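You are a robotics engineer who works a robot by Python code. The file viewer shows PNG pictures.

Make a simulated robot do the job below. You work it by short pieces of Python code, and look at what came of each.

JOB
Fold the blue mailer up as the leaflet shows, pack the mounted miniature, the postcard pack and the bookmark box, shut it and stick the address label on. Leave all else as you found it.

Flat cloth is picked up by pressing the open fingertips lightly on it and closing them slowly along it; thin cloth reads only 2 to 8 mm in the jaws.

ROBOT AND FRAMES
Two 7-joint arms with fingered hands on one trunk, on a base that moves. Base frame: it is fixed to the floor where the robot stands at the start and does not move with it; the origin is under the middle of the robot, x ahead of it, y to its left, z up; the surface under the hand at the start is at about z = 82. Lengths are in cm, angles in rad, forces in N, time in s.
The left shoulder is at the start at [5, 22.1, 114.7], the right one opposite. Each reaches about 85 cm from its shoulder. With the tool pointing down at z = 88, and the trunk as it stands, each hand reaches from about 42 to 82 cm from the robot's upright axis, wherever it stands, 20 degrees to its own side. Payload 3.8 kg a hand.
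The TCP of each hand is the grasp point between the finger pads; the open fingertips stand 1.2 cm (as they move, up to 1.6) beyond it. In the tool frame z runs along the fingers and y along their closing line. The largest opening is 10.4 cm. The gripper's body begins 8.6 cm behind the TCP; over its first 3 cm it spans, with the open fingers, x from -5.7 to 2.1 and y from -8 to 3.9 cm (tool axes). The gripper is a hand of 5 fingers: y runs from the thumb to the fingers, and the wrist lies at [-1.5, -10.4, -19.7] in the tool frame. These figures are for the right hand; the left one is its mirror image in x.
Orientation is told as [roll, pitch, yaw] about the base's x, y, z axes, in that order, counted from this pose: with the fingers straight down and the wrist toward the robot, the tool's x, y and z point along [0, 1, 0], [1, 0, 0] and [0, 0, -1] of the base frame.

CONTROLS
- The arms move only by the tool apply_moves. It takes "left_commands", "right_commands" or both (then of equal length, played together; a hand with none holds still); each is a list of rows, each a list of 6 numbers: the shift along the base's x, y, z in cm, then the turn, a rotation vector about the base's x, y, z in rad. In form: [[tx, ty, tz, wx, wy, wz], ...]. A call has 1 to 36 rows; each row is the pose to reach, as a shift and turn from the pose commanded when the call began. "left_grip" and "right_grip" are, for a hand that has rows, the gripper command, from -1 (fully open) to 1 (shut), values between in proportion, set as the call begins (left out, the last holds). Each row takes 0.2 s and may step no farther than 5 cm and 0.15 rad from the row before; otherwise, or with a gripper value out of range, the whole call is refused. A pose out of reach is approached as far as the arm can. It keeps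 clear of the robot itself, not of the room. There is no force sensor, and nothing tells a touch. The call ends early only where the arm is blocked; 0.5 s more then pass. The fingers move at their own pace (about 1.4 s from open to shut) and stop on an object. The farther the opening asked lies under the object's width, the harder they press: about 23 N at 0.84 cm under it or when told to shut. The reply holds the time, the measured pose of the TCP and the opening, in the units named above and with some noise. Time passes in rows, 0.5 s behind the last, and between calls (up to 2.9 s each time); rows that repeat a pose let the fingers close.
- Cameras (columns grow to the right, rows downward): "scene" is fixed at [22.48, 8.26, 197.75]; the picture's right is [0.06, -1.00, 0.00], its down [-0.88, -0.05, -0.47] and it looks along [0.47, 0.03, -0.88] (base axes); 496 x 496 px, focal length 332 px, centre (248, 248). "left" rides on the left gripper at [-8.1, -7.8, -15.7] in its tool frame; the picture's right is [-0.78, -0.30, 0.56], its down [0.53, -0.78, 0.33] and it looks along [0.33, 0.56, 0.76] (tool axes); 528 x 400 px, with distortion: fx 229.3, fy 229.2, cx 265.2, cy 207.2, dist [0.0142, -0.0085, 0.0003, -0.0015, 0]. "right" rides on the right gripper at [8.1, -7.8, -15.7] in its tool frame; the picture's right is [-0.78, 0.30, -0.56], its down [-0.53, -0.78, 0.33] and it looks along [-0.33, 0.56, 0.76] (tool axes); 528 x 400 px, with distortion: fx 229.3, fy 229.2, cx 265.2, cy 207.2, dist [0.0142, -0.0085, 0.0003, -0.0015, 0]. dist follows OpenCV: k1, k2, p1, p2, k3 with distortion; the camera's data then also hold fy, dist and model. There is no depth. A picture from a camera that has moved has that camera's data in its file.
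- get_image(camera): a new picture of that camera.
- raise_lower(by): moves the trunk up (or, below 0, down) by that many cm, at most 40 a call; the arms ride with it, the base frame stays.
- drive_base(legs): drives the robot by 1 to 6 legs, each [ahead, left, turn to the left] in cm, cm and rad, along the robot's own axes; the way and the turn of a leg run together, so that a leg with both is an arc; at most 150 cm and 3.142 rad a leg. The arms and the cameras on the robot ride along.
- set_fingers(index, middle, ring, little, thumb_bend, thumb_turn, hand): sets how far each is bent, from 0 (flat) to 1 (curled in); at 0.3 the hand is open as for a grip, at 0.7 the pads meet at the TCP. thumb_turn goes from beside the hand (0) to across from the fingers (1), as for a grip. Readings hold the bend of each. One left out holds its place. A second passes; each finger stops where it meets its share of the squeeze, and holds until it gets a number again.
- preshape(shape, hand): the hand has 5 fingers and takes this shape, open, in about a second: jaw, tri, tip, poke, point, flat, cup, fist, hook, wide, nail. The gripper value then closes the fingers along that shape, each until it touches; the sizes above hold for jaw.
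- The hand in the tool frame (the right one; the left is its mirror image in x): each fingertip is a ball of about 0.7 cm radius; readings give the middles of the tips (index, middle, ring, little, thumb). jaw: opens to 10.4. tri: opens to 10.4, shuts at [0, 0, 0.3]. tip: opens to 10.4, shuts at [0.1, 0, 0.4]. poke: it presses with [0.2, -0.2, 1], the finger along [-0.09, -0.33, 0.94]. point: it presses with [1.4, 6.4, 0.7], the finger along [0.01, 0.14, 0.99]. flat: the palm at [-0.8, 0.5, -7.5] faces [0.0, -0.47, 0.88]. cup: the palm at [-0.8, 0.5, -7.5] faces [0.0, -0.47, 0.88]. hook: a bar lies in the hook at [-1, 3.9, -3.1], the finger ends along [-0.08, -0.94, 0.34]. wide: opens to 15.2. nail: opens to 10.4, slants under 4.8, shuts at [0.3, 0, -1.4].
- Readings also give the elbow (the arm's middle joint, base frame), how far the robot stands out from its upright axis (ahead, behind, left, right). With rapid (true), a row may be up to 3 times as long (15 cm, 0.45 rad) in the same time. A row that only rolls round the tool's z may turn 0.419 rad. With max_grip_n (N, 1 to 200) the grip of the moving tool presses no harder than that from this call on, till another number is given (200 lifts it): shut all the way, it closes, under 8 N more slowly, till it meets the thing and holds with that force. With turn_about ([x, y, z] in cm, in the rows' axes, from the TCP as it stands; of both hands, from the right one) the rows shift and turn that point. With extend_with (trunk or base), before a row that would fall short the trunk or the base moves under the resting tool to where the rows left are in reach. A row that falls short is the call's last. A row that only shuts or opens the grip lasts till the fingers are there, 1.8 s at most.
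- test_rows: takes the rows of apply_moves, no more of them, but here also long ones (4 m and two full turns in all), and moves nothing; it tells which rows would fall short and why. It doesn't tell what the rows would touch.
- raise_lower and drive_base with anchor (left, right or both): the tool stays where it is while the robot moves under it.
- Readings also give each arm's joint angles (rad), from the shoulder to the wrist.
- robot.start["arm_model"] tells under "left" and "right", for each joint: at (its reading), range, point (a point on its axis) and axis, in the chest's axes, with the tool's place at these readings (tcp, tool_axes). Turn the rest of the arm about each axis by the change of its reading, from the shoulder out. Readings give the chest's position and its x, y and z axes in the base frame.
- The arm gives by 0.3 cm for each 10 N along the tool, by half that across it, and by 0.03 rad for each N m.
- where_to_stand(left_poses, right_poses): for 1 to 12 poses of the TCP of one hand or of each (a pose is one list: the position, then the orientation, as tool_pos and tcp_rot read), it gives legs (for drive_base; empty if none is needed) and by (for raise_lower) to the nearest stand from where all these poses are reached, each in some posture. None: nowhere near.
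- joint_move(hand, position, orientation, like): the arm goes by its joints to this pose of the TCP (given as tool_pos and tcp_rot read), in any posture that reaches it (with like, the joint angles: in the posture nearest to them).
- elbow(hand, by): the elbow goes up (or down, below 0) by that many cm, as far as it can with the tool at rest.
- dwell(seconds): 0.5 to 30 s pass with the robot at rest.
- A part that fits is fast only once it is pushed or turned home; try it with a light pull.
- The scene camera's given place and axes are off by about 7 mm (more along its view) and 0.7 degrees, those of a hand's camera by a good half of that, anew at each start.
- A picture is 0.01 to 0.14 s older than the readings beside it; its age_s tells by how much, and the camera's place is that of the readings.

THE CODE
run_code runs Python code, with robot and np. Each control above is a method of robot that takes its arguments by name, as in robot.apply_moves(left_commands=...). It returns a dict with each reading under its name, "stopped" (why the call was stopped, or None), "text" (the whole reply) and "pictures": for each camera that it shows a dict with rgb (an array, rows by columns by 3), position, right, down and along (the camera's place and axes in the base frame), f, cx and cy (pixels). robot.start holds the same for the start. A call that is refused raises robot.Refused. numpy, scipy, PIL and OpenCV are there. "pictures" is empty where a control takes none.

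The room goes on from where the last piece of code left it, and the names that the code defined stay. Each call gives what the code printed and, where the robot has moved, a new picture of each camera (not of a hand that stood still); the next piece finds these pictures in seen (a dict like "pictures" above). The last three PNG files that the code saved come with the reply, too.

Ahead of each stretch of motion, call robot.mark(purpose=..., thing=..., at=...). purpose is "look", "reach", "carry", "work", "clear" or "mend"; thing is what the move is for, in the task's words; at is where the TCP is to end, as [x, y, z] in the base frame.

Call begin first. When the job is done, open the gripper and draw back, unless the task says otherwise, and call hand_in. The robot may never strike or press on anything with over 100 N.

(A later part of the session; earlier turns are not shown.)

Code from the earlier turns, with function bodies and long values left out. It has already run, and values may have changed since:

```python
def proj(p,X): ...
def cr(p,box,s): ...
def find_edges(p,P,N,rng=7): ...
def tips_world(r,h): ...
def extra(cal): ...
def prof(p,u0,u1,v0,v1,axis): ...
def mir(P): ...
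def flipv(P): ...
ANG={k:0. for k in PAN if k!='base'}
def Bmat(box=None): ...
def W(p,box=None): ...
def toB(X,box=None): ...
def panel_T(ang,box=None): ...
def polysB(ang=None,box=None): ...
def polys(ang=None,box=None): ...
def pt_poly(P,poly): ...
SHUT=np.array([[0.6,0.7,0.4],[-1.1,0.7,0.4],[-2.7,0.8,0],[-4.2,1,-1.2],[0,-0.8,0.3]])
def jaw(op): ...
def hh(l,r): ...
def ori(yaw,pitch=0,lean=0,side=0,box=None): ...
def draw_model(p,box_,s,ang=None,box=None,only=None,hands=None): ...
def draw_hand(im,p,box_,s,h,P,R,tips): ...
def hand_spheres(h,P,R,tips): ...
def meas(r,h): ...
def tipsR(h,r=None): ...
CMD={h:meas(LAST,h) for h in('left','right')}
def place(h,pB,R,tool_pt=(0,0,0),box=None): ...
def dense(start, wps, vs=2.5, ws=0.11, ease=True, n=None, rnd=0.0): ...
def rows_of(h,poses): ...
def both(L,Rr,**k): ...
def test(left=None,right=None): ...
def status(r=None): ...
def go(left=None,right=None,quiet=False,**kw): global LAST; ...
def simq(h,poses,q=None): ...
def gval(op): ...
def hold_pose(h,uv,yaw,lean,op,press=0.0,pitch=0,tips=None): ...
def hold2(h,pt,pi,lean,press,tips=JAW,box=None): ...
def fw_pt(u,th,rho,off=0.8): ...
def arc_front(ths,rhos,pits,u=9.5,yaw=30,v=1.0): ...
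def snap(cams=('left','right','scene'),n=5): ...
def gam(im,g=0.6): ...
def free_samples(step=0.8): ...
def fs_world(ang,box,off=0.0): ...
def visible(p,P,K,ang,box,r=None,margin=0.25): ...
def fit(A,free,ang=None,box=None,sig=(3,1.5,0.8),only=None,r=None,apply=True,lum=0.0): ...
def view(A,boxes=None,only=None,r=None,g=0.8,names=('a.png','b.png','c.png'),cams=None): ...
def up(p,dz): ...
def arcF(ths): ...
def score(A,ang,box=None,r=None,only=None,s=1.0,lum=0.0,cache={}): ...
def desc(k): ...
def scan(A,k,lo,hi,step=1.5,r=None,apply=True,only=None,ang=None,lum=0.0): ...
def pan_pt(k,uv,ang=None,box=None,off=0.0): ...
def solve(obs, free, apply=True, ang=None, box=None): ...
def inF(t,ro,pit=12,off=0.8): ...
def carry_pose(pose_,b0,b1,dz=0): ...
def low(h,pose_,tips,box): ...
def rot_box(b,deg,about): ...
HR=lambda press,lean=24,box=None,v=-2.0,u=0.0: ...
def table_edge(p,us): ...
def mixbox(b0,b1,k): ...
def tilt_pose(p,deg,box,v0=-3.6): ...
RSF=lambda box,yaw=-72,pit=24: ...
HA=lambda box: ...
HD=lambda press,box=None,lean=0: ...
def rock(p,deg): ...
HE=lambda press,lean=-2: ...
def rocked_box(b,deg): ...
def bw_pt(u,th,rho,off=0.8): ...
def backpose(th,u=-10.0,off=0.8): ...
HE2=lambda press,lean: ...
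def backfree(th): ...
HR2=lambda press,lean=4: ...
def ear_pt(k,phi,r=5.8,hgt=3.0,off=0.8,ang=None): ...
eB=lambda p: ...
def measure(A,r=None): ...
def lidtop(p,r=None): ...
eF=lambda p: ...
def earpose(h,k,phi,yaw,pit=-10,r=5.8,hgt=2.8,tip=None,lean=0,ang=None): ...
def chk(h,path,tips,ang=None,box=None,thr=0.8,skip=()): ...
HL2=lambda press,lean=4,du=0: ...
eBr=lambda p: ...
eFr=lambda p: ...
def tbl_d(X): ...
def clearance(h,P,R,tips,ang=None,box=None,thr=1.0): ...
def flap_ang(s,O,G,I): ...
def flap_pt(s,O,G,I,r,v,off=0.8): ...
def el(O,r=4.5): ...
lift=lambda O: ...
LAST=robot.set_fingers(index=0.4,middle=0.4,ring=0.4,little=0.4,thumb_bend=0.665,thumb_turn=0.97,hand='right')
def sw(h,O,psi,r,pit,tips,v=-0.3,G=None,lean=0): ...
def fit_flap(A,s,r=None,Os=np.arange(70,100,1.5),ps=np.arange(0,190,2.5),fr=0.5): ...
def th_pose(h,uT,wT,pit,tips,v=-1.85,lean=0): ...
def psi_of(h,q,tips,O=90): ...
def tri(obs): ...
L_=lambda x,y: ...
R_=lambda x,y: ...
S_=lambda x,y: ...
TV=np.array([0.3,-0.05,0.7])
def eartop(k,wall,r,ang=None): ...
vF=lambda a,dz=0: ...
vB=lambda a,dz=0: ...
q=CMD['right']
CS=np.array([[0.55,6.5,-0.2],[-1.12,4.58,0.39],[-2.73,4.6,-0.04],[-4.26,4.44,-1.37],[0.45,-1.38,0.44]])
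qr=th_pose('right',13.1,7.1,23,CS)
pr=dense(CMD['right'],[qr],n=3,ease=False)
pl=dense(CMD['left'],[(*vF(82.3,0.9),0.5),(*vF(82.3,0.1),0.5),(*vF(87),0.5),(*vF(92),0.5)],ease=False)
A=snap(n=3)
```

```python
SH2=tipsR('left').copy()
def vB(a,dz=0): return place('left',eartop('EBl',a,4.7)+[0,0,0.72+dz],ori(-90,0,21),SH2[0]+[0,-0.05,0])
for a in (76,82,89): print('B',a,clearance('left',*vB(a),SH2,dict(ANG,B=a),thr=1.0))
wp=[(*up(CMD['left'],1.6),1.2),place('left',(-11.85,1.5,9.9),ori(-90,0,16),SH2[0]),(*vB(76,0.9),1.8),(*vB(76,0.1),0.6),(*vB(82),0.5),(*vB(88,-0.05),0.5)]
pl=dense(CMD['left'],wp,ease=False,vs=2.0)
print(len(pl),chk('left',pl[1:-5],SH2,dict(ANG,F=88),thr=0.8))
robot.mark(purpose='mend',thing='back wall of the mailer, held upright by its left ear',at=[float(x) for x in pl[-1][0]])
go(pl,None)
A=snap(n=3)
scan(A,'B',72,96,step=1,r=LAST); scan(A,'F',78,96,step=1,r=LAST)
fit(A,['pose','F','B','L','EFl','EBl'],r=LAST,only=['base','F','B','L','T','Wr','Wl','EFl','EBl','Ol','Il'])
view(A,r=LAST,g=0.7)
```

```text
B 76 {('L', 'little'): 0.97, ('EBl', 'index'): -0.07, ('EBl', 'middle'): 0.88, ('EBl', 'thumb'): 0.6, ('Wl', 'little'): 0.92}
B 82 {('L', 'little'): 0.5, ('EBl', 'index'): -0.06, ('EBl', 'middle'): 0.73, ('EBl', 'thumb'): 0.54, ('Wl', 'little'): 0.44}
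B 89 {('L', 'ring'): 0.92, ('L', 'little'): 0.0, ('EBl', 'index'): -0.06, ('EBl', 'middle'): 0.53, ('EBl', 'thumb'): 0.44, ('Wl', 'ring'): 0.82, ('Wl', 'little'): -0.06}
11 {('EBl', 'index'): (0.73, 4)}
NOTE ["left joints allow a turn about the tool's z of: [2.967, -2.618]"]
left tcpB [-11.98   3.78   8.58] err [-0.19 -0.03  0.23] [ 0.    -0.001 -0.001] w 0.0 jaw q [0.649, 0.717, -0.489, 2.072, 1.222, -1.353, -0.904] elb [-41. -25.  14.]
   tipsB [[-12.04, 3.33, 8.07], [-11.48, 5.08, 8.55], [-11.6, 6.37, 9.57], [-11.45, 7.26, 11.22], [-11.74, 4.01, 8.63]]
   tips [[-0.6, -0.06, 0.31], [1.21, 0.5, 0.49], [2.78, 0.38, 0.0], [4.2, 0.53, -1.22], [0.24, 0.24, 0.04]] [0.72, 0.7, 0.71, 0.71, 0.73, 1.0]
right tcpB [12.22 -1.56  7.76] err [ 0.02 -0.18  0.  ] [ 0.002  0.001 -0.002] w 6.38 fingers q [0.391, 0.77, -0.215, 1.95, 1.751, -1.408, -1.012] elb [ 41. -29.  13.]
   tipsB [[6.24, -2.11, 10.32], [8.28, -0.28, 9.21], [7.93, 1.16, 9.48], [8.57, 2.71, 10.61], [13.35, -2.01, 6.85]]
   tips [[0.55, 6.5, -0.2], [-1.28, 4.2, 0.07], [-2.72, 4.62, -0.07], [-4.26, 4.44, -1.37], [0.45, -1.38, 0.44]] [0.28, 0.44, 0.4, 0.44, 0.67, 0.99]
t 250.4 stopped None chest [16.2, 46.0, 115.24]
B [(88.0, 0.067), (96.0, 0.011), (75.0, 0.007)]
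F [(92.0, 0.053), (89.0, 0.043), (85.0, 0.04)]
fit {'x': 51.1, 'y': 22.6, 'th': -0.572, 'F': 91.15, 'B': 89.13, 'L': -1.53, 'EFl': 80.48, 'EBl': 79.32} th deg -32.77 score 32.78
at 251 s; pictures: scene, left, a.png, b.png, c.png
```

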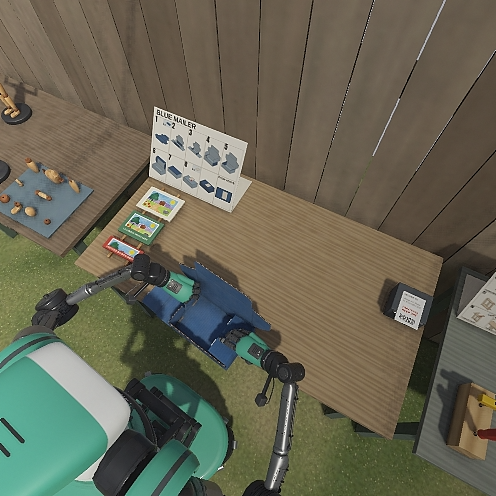

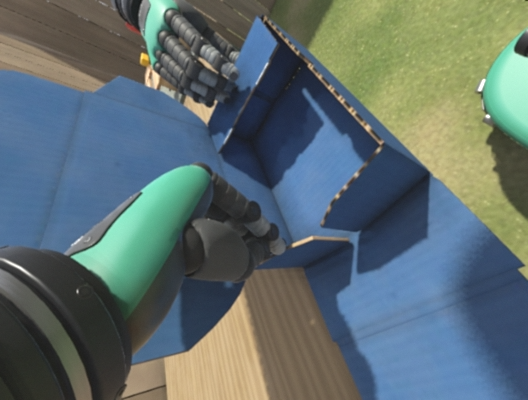

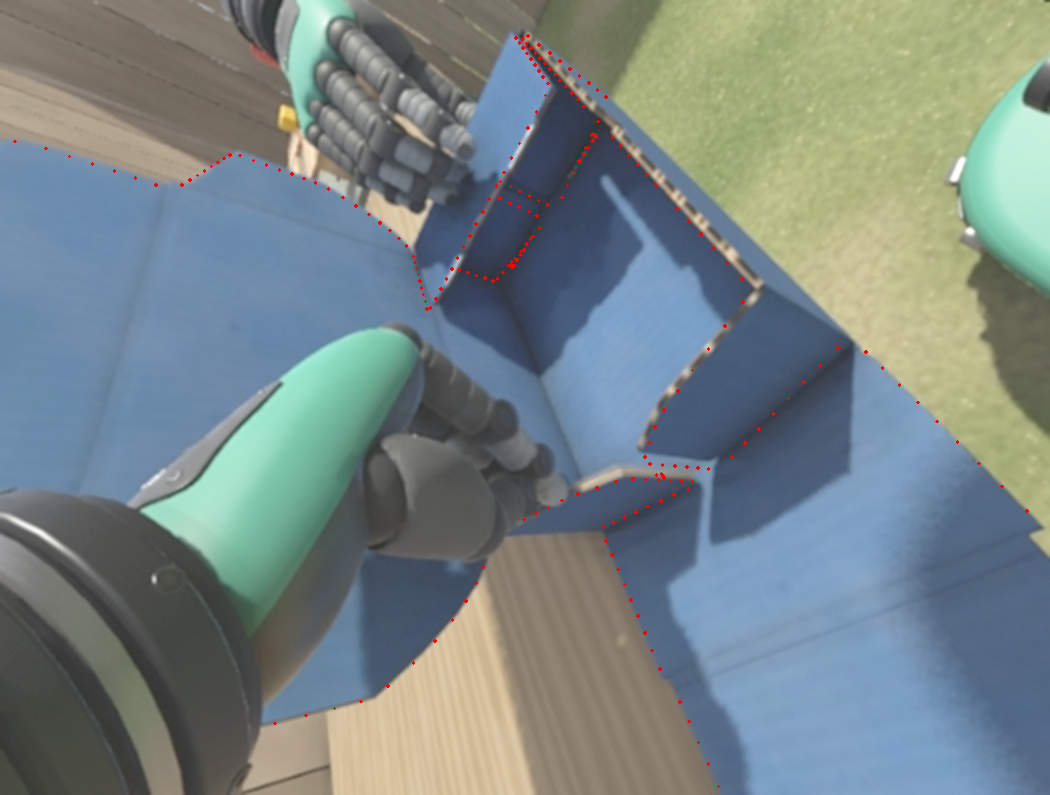

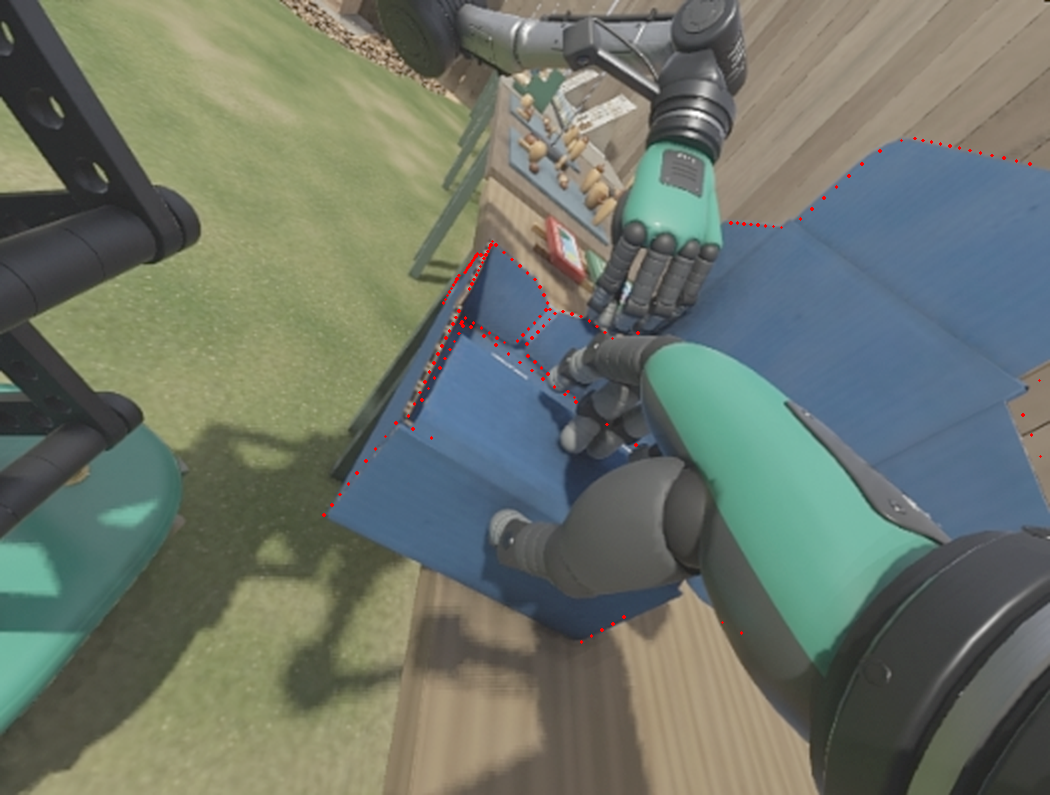

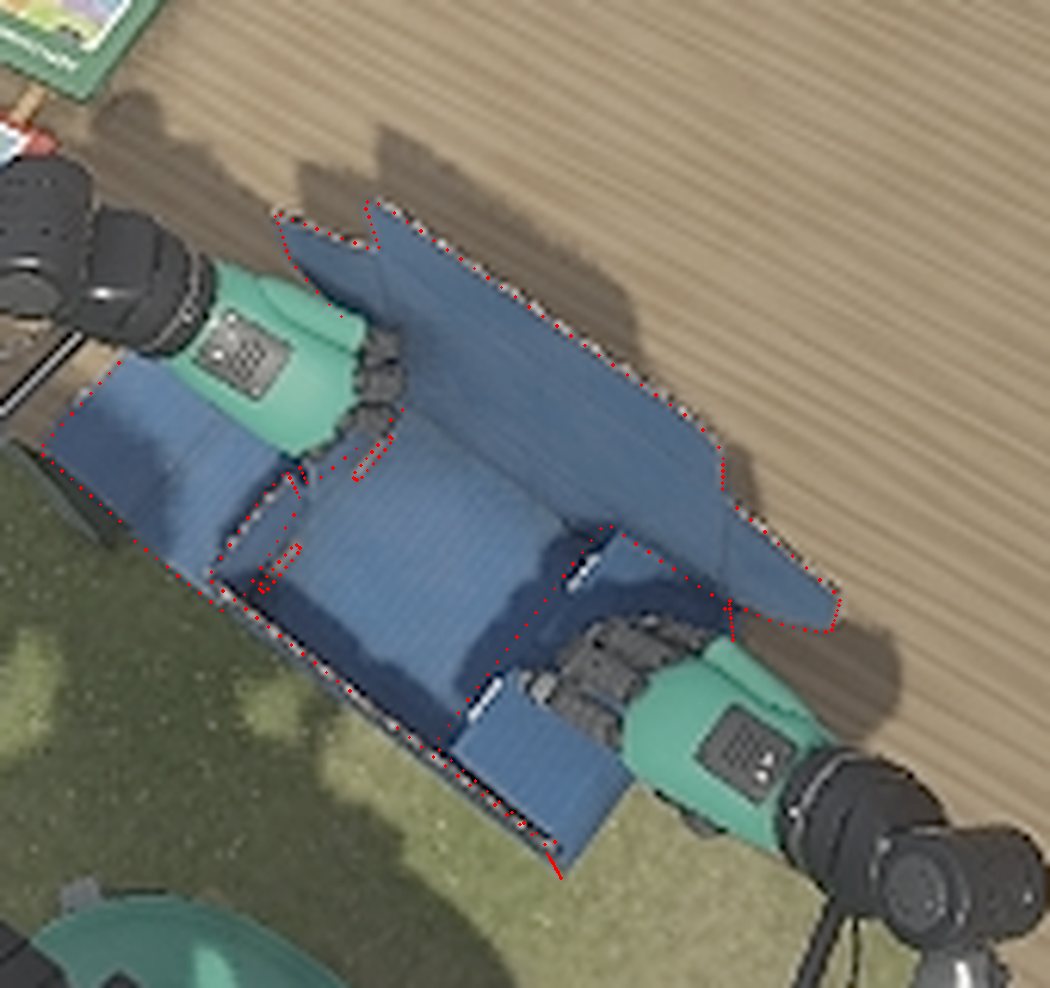

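```python
ANG.update(F=89,B=88.5,Or=90,EFr=91,EBr=91)
CS=tipsR('right').copy()
for a in ((13.0,5.8,20),(13.0,4.9,14),(12.95,4.0,6),(12.95,3.2,0)):
    q=th_pose('right',*a,CS); print(a,toB(q[0]).round(1),psi_of('right',q,CS))
p3=dense(CMD['right'],[th_pose('right',*a,CS) for a in ((13.0,5.8,20),(13.0,4.9,14))],vs=0.6,ws=0.06,ease=False)
robot.mark(purpose='work',thing='right inner panel of the mailer, rolled over the ears',at=[float(x) for x in p3[-1][0]])
go(None,p3)
ANG.update(Or=90,Gr=58,Ir=58)
A=snap(n=4)
view(A,r=LAST,g=0.6,boxes={'left':[150,0,400,250],'right':[100,60,440,360]})
```

```text
(13.0, 5.8, 20) [11.9 -1.4  6.7] (np.float64(103.0), array([5.3, 3.5, 3.8, 2.9]), array([2.3, 0.8, 1.2, 2.1]))
(13.0, 4.9, 14) [11.8 -1.4  5.7] (np.float64(122.0), array([5.3, 3.9, 4.1, 3. ]), array([2.7, 0.8, 1.2, 2. ]))
(12.95, 4.0, 6) [11.6 -1.4  4.6] (np.float64(137.0), array([6. , 4.8, 5. , 3.8]), array([2.9, 0.9, 1.3, 1.9]))
(12.95, 3.2, 0) [11.6 -1.4  3.6] (np.float64(145.0), array([6.9, 5.8, 5.9, 4.7]), array([2.9, 0.8, 1.3, 1.8]))
NOTE ["right joints allow a turn about the tool's z of: [2.269, -2.618]"]
left tcpB [-12.03   3.74   8.39] err [-0.09  0.04  0.04] [ 0.    -0.001 -0.001] w 0.0 jaw q [0.648, 0.717, -0.489, 2.07, 1.222, -1.351, -0.906] elb [-41. -25.  14.]
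   tipsB [[-12.38, 3.08, 8.0], [-11.45, 4.97, 8.38], [-11.65, 6.38, 9.39], [-11.51, 7.22, 10.99], [-11.74, 3.96, 8.53]]
   tips [[-0.75, -0.35, 0.12], [1.15, 0.58, 0.45], [2.83, 0.38, 0.01], [4.18, 0.52, -1.18], [0.26, 0.29, -0.05]] [0.73, 0.7, 0.71, 0.71, 0.74, 1.0]
right tcpB [11.82 -1.5   5.56] err [ 0.05 -0.1  -0.1 ] [ 0.004 -0.001 -0.001] w 6.38 fingers q [0.429, 0.782, -0.298, 1.976, 1.623, -1.401, -0.96] elb [ 41. -28.  13.]
   tipsB [[5.56, -2.05, 7.31], [7.73, -0.22, 6.5], [7.36, 1.22, 6.75], [7.84, 2.76, 7.97], [13.05, -1.94, 4.8]]
   tips [[0.55, 6.5, -0.2], [-1.28, 4.2, 0.07], [-2.72, 4.62, -0.07], [-4.26, 4.44, -1.37], [0.45, -1.38, 0.44]] [0.28, 0.44, 0.4, 0.44, 0.67, 0.99]
t 251.9 stopped None chest [16.26, 45.8, 115.26]
at 252 s; pictures: scene, right, a.png, b.png, c.png
```

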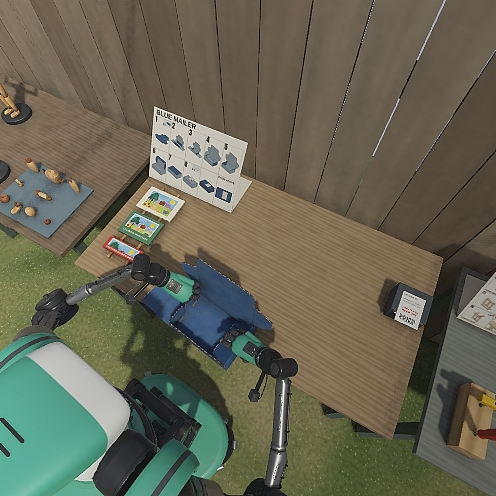

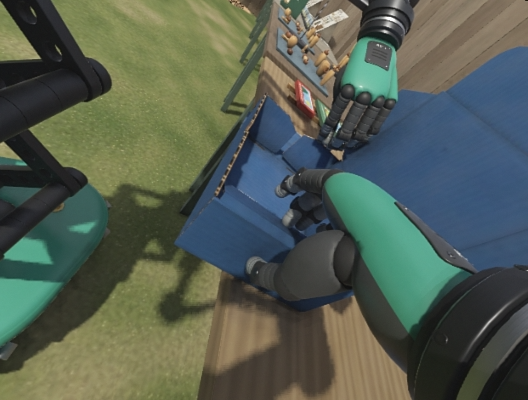

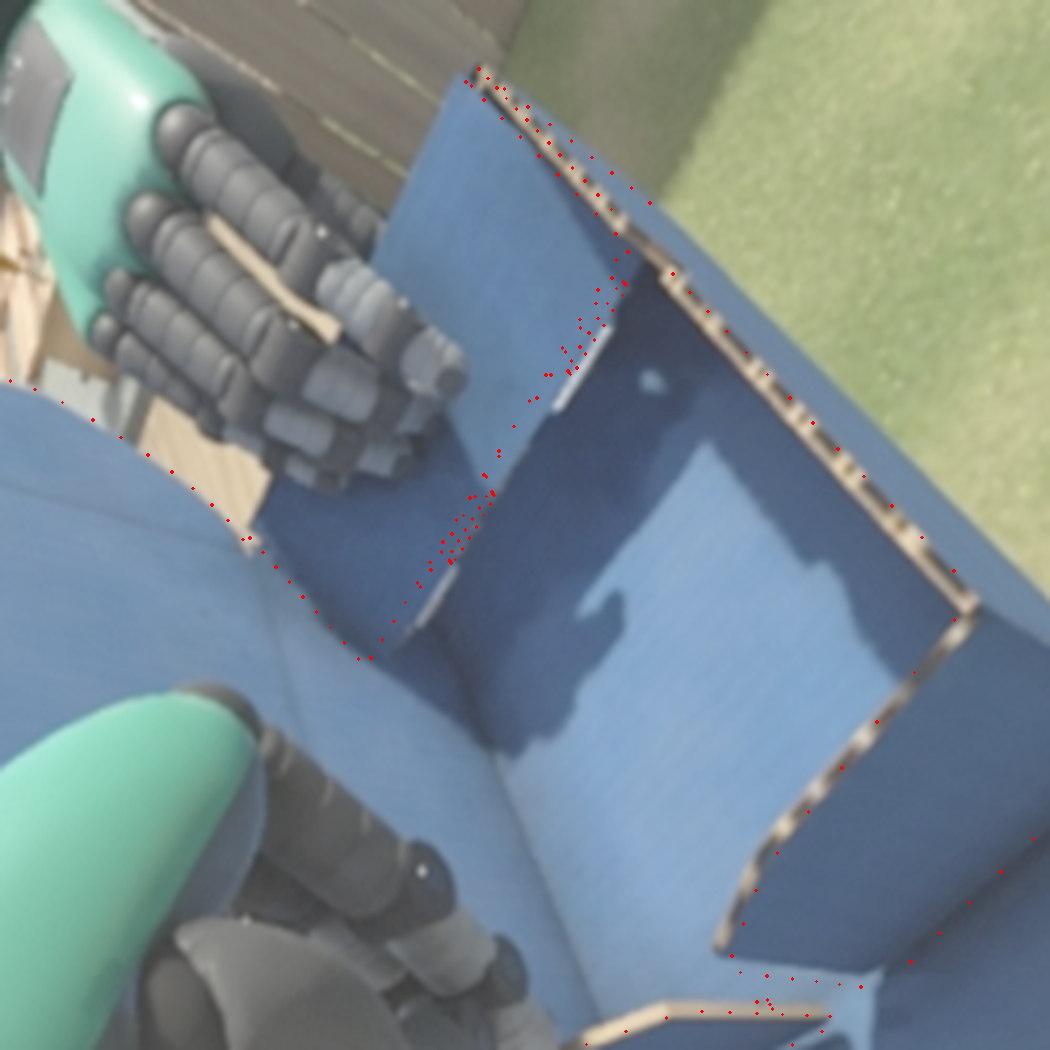

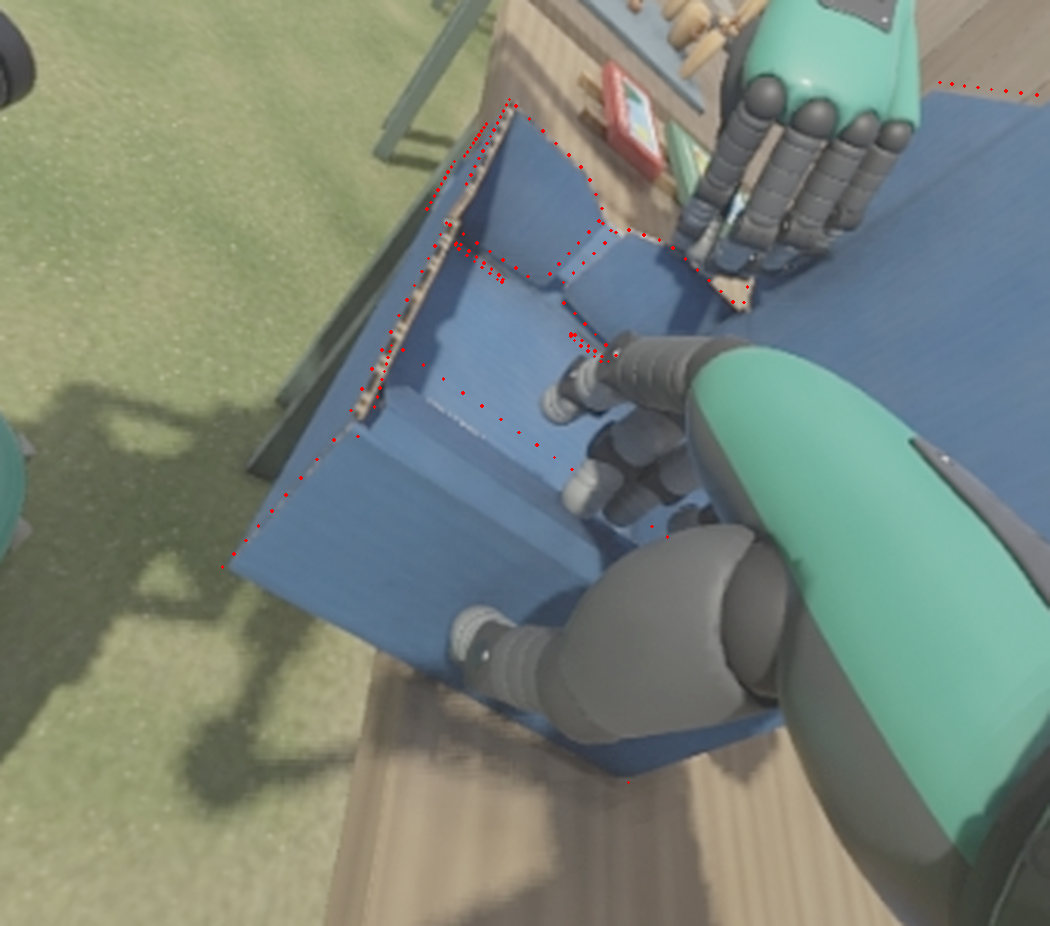

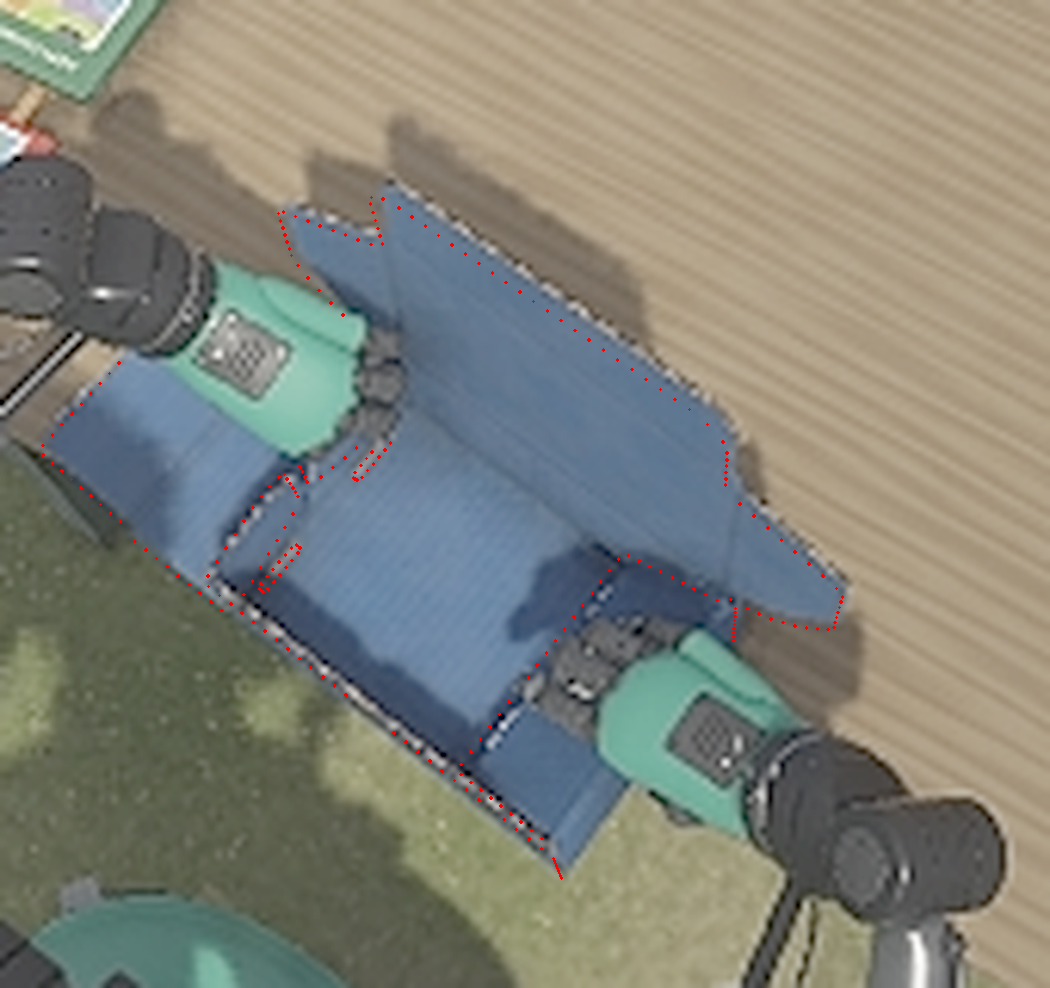

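```python
p4=dense(CMD['right'],[th_pose('right',*a,CS) for a in ((12.95,4.0,6),(12.9,3.2,0))],vs=0.7,ws=0.07,ease=False)
robot.mark(purpose='work',thing='right inner panel of the mailer: tabs into the slots',at=[float(x) for x in p4[-1][0]])
r=go(None,p4)
if not r['stopped'] and np.linalg.norm(meas(r,'right')[0]-p4[-1][0])<0.45:
    LAST=robot.set_fingers(index=0.74,middle=0.74,ring=0.74,little=0.7,hand='right')
    status()
ANG.update(Or=90,Gr=80,Ir=80)
A=snap(n=4)
view(A,r=LAST,g=0.6,boxes={'left':[150,0,400,250],'right':[100,60,440,360]})
```

```text
NOTE ["right joints allow a turn about the tool's z of: [2.094, -2.618]"]
left tcpB [-12.03   3.74   8.38] err [-0.09  0.04  0.03] [ 0.    -0.001 -0.001] w 0.0 jaw q [0.648, 0.717, -0.489, 2.07, 1.222, -1.351, -0.906] elb [-41. -25.  14.]
   tipsB [[-12.31, 3.42, 8.08], [-11.37, 4.91, 8.31], [-11.65, 6.38, 9.38], [-11.51, 7.22, 10.98], [-11.72, 4.02, 8.65]]
   tips [[-0.4, -0.28, 0.16], [1.07, 0.66, 0.48], [2.83, 0.38, 0.01], [4.18, 0.52, -1.18], [0.36, 0.31, -0.15]] [0.72, 0.69, 0.71, 0.71, 0.75, 1.0]
right tcpB [11.66 -1.55  3.66] err [ 0.14 -0.15  0.02] [0.002 0.001 0.004] w 6.38 fingers q [0.56, 0.77, -0.471, 2.002, 1.407, -1.48, -0.812] elb [ 40. -26.  14.]
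   tipsB [[5.17, -2.13, 3.86], [7.46, -0.29, 3.59], [7.03, 1.15, 3.74], [7.21, 2.69, 5.04], [13.05, -1.99, 3.21]]
   tips [[0.55, 6.5, -0.2], [-1.28, 4.2, 0.07], [-2.72, 4.62, -0.07], [-4.26, 4.44, -1.37], [0.45, -1.38, 0.44]] [0.28, 0.44, 0.4, 0.44, 0.67, 0.99]
t 253.2 stopped None chest [16.27, 45.8, 115.25]
left tcpB [-12.01   3.77   8.36] err [-0.08  0.07  0.01] [ 0.    -0.001 -0.001] w 0.0 jaw q [0.648, 0.717, -0.489, 2.07, 1.222, -1.351, -0.908] elb [-41. -25.  14.]
   tipsB [[-12.32, 3.33, 8.0], [-11.37, 4.87, 8.2], [-11.63, 6.42, 9.36], [-11.5, 7.25, 10.96], [-11.58, 3.99, 8.48]]
   tips [[-0.54, -0.31, 0.17], [0.97, 0.64, 0.54], [2.83, 0.38, 0.01], [4.18, 0.52, -1.18], [0.25, 0.43, -0.04]] [0.73, 0.7, 0.71, 0.71, 0.75, 1.0]
right tcpB [11.77 -1.6   3.5 ] err [ 0.25 -0.2  -0.14] [ 0.002 -0.001  0.004] w 1.86 fingers q [0.559, 0.773, -0.469, 2.004, 1.408, -1.482, -0.812] elb [ 40. -26.  14.]
   tipsB [[10.11, -2.31, 3.19], [8.36, -0.42, 2.97], [10.14, 1.4, 3.7], [11.52, 2.68, 4.87], [13.53, -1.95, 3.04]]
   tips [[0.7, 1.66, 0.3], [-1.19, 3.4, 0.53], [-3.01, 1.62, -0.2], [-4.28, 0.23, -1.37], [0.36, -1.76, 0.46]] [0.64, 0.49, 0.65, 0.73, 0.65, 0.99]
t 255.1 stopped None chest [16.28, 45.77, 115.25]
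at 255 s; pictures: scene, right, a.png, b.png, c.png
```

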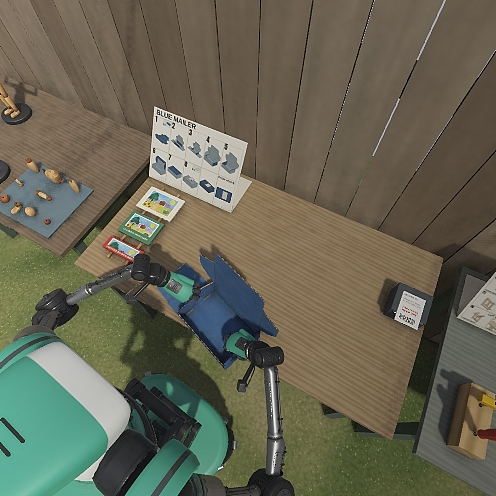

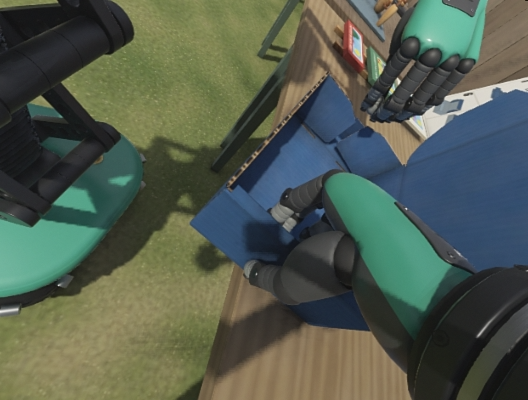

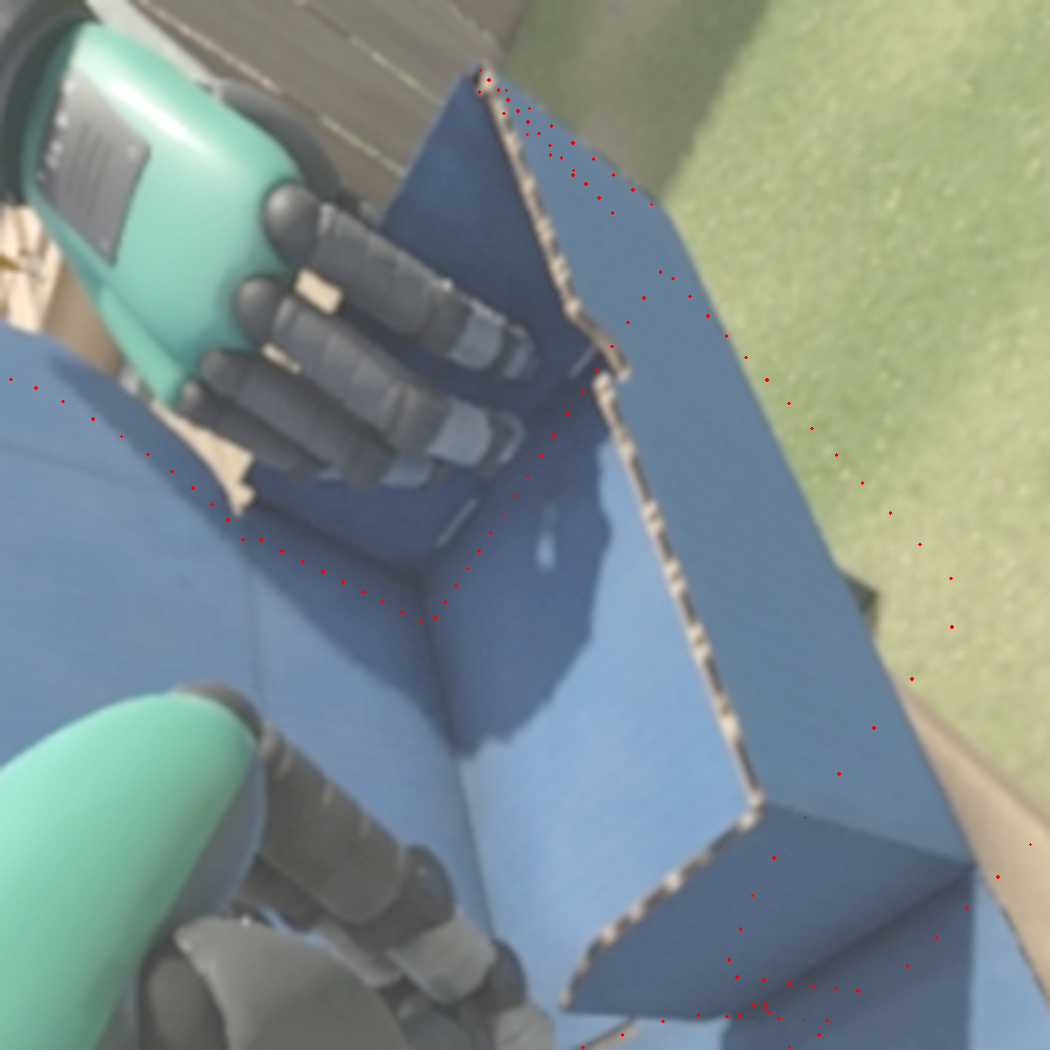

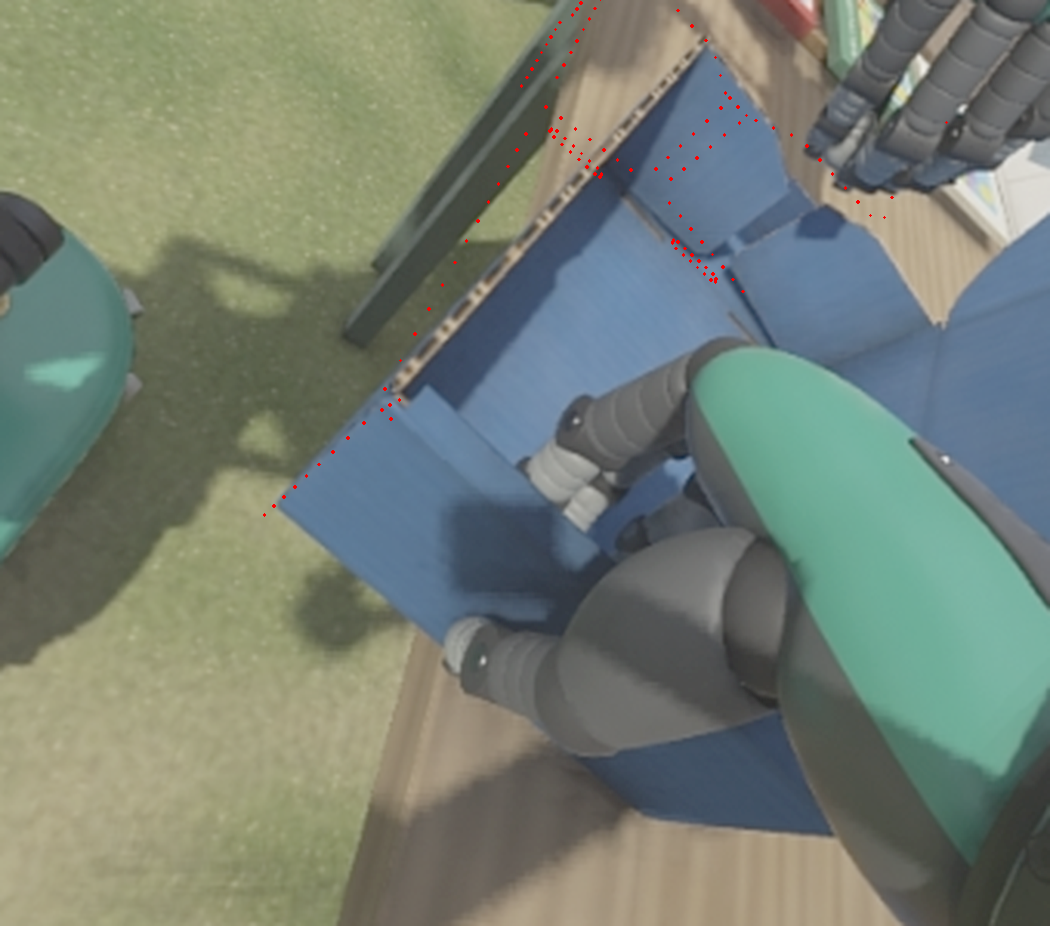

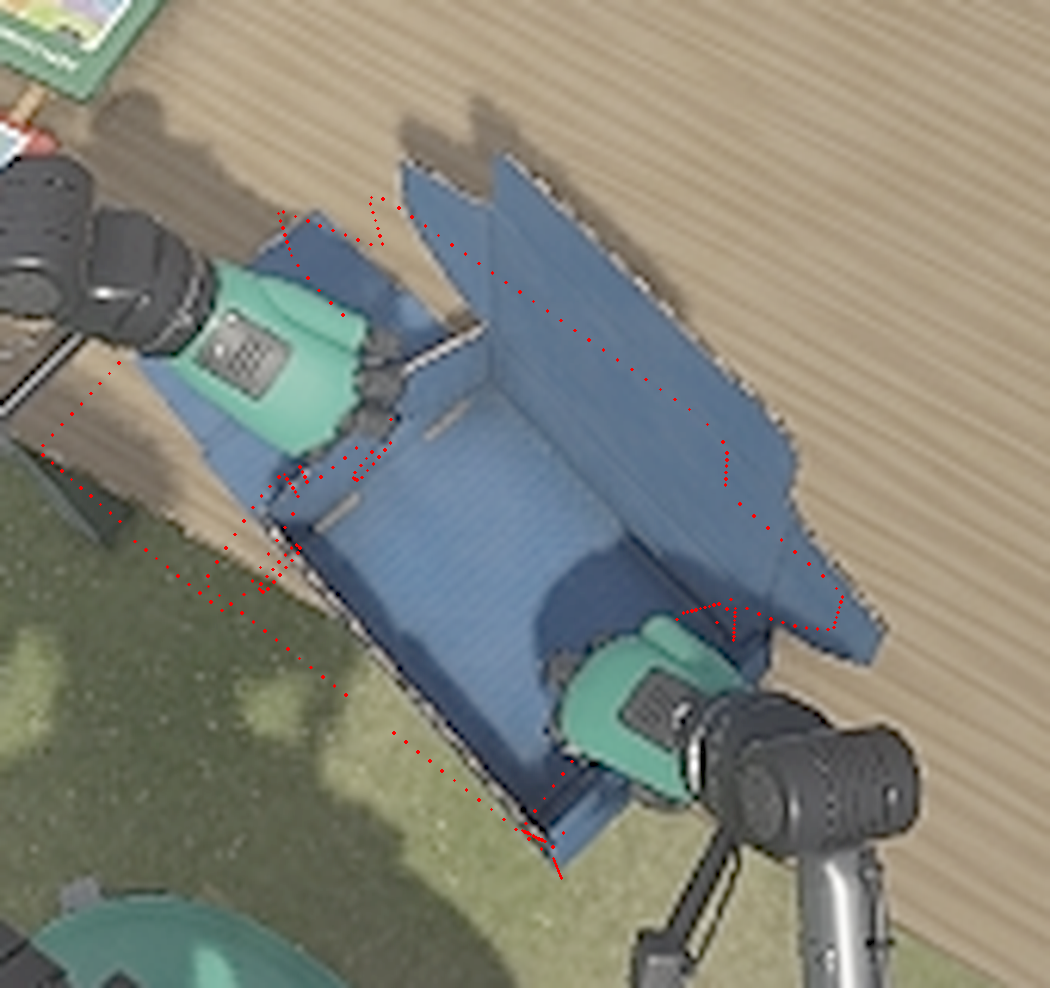

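```python
A=snap(n=6)
S=lambda x,y,m=None:np.array([m[0]-85+x/(1050/170)-.5,m[1]-85+y/(1050/170)-.5])
m=proj(A['scene'],W([0,5,5]))[0].astype(int)
sc=A['scene']
obs=[(sc,'F',(-11.72,-15.3),S(272,522,m)),(sc,'F',(11.72,-15.3),S(548,838,m)),(sc,'Ol',(-27.65,7.22),S(317,210,m)),(sc,'B',(-11.72,15.2),S(484,326,m)),(sc,'Wl',(-17.55,27.55),S(402,162,m)),(sc,'Wr',(17.55,27.55),S(886,625,m)),(sc,'base',(-11.72,7.75),S(492,385,m))]
solve(obs,['pose','F','B','L'])
fit(A,['pose','F','B','L','EFl','EBl'],r=LAST,only=['base','F','B','L','T','Wr','Wl','EFl','EBl','Ol','Il'])
status()
view(A,r=LAST,g=0.6,boxes={'left':[170,0,340,170],'right':[160,140,380,360]})
```

```text
solve {'x': 52.296, 'y': 20.243, 'th': -0.747, 'F': 91.039, 'B': 86.147, 'L': -1.72} res [-1.2 -1.1  0.8  0.5  0.   0.5  0.3  0.3 -0.5 -0.7  0.7  0.7 -0.2 -0.7]
fit {'x': 52.15, 'y': 20.53, 'th': -0.757, 'F': 91.33, 'B': 84.42, 'L': -0.16, 'EFl': 81.51, 'EBl': 80.06} th deg -43.37 score 36.07
left tcpB [-13.28  -0.69   8.36] err [-0.09  0.06  0.01] [ 0.001 -0.001 -0.001] w 0.0 jaw q [0.648, 0.717, -0.489, 2.07, 1.222, -1.351, -0.908] elb [-37. -35.  14.]
   tipsB [[-13.5, -1.18, 8.0], [-12.85, 0.51, 8.2], [-13.39, 1.98, 9.36], [-13.41, 2.83, 10.96], [-12.9, -0.39, 8.48]]
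   tips [[-0.54, -0.31, 0.17], [0.97, 0.64, 0.54], [2.83, 0.38, 0.01], [4.18, 0.52, -1.18], [0.25, 0.43, -0.04]] [0.73, 0.7, 0.71, 0.71, 0.75, 1.0]
right tcpB [11.08 -1.59  3.5 ] err [ 0.28 -0.15 -0.14] [ 0.002 -0.001  0.004] w 1.86 fingers q [0.559, 0.773, -0.469, 2.004, 1.408, -1.482, -0.812] elb [ 44. -20.  14.]
   tipsB [[9.59, -2.59, 3.19], [7.52, -1.06, 2.97], [8.93, 1.06, 3.7], [10.05, 2.57, 4.87], [12.88, -1.61, 3.04]]
   tips [[0.7, 1.66, 0.3], [-1.19, 3.4, 0.53], [-3.01, 1.62, -0.2], [-4.28, 0.23, -1.37], [0.36, -1.76, 0.46]] [0.64, 0.49, 0.65, 0.73, 0.65, 0.99]
t 255.1 stopped None chest [16.28, 45.77, 115.25]
at 255 s; pictures: a.png, b.png, c.png
```

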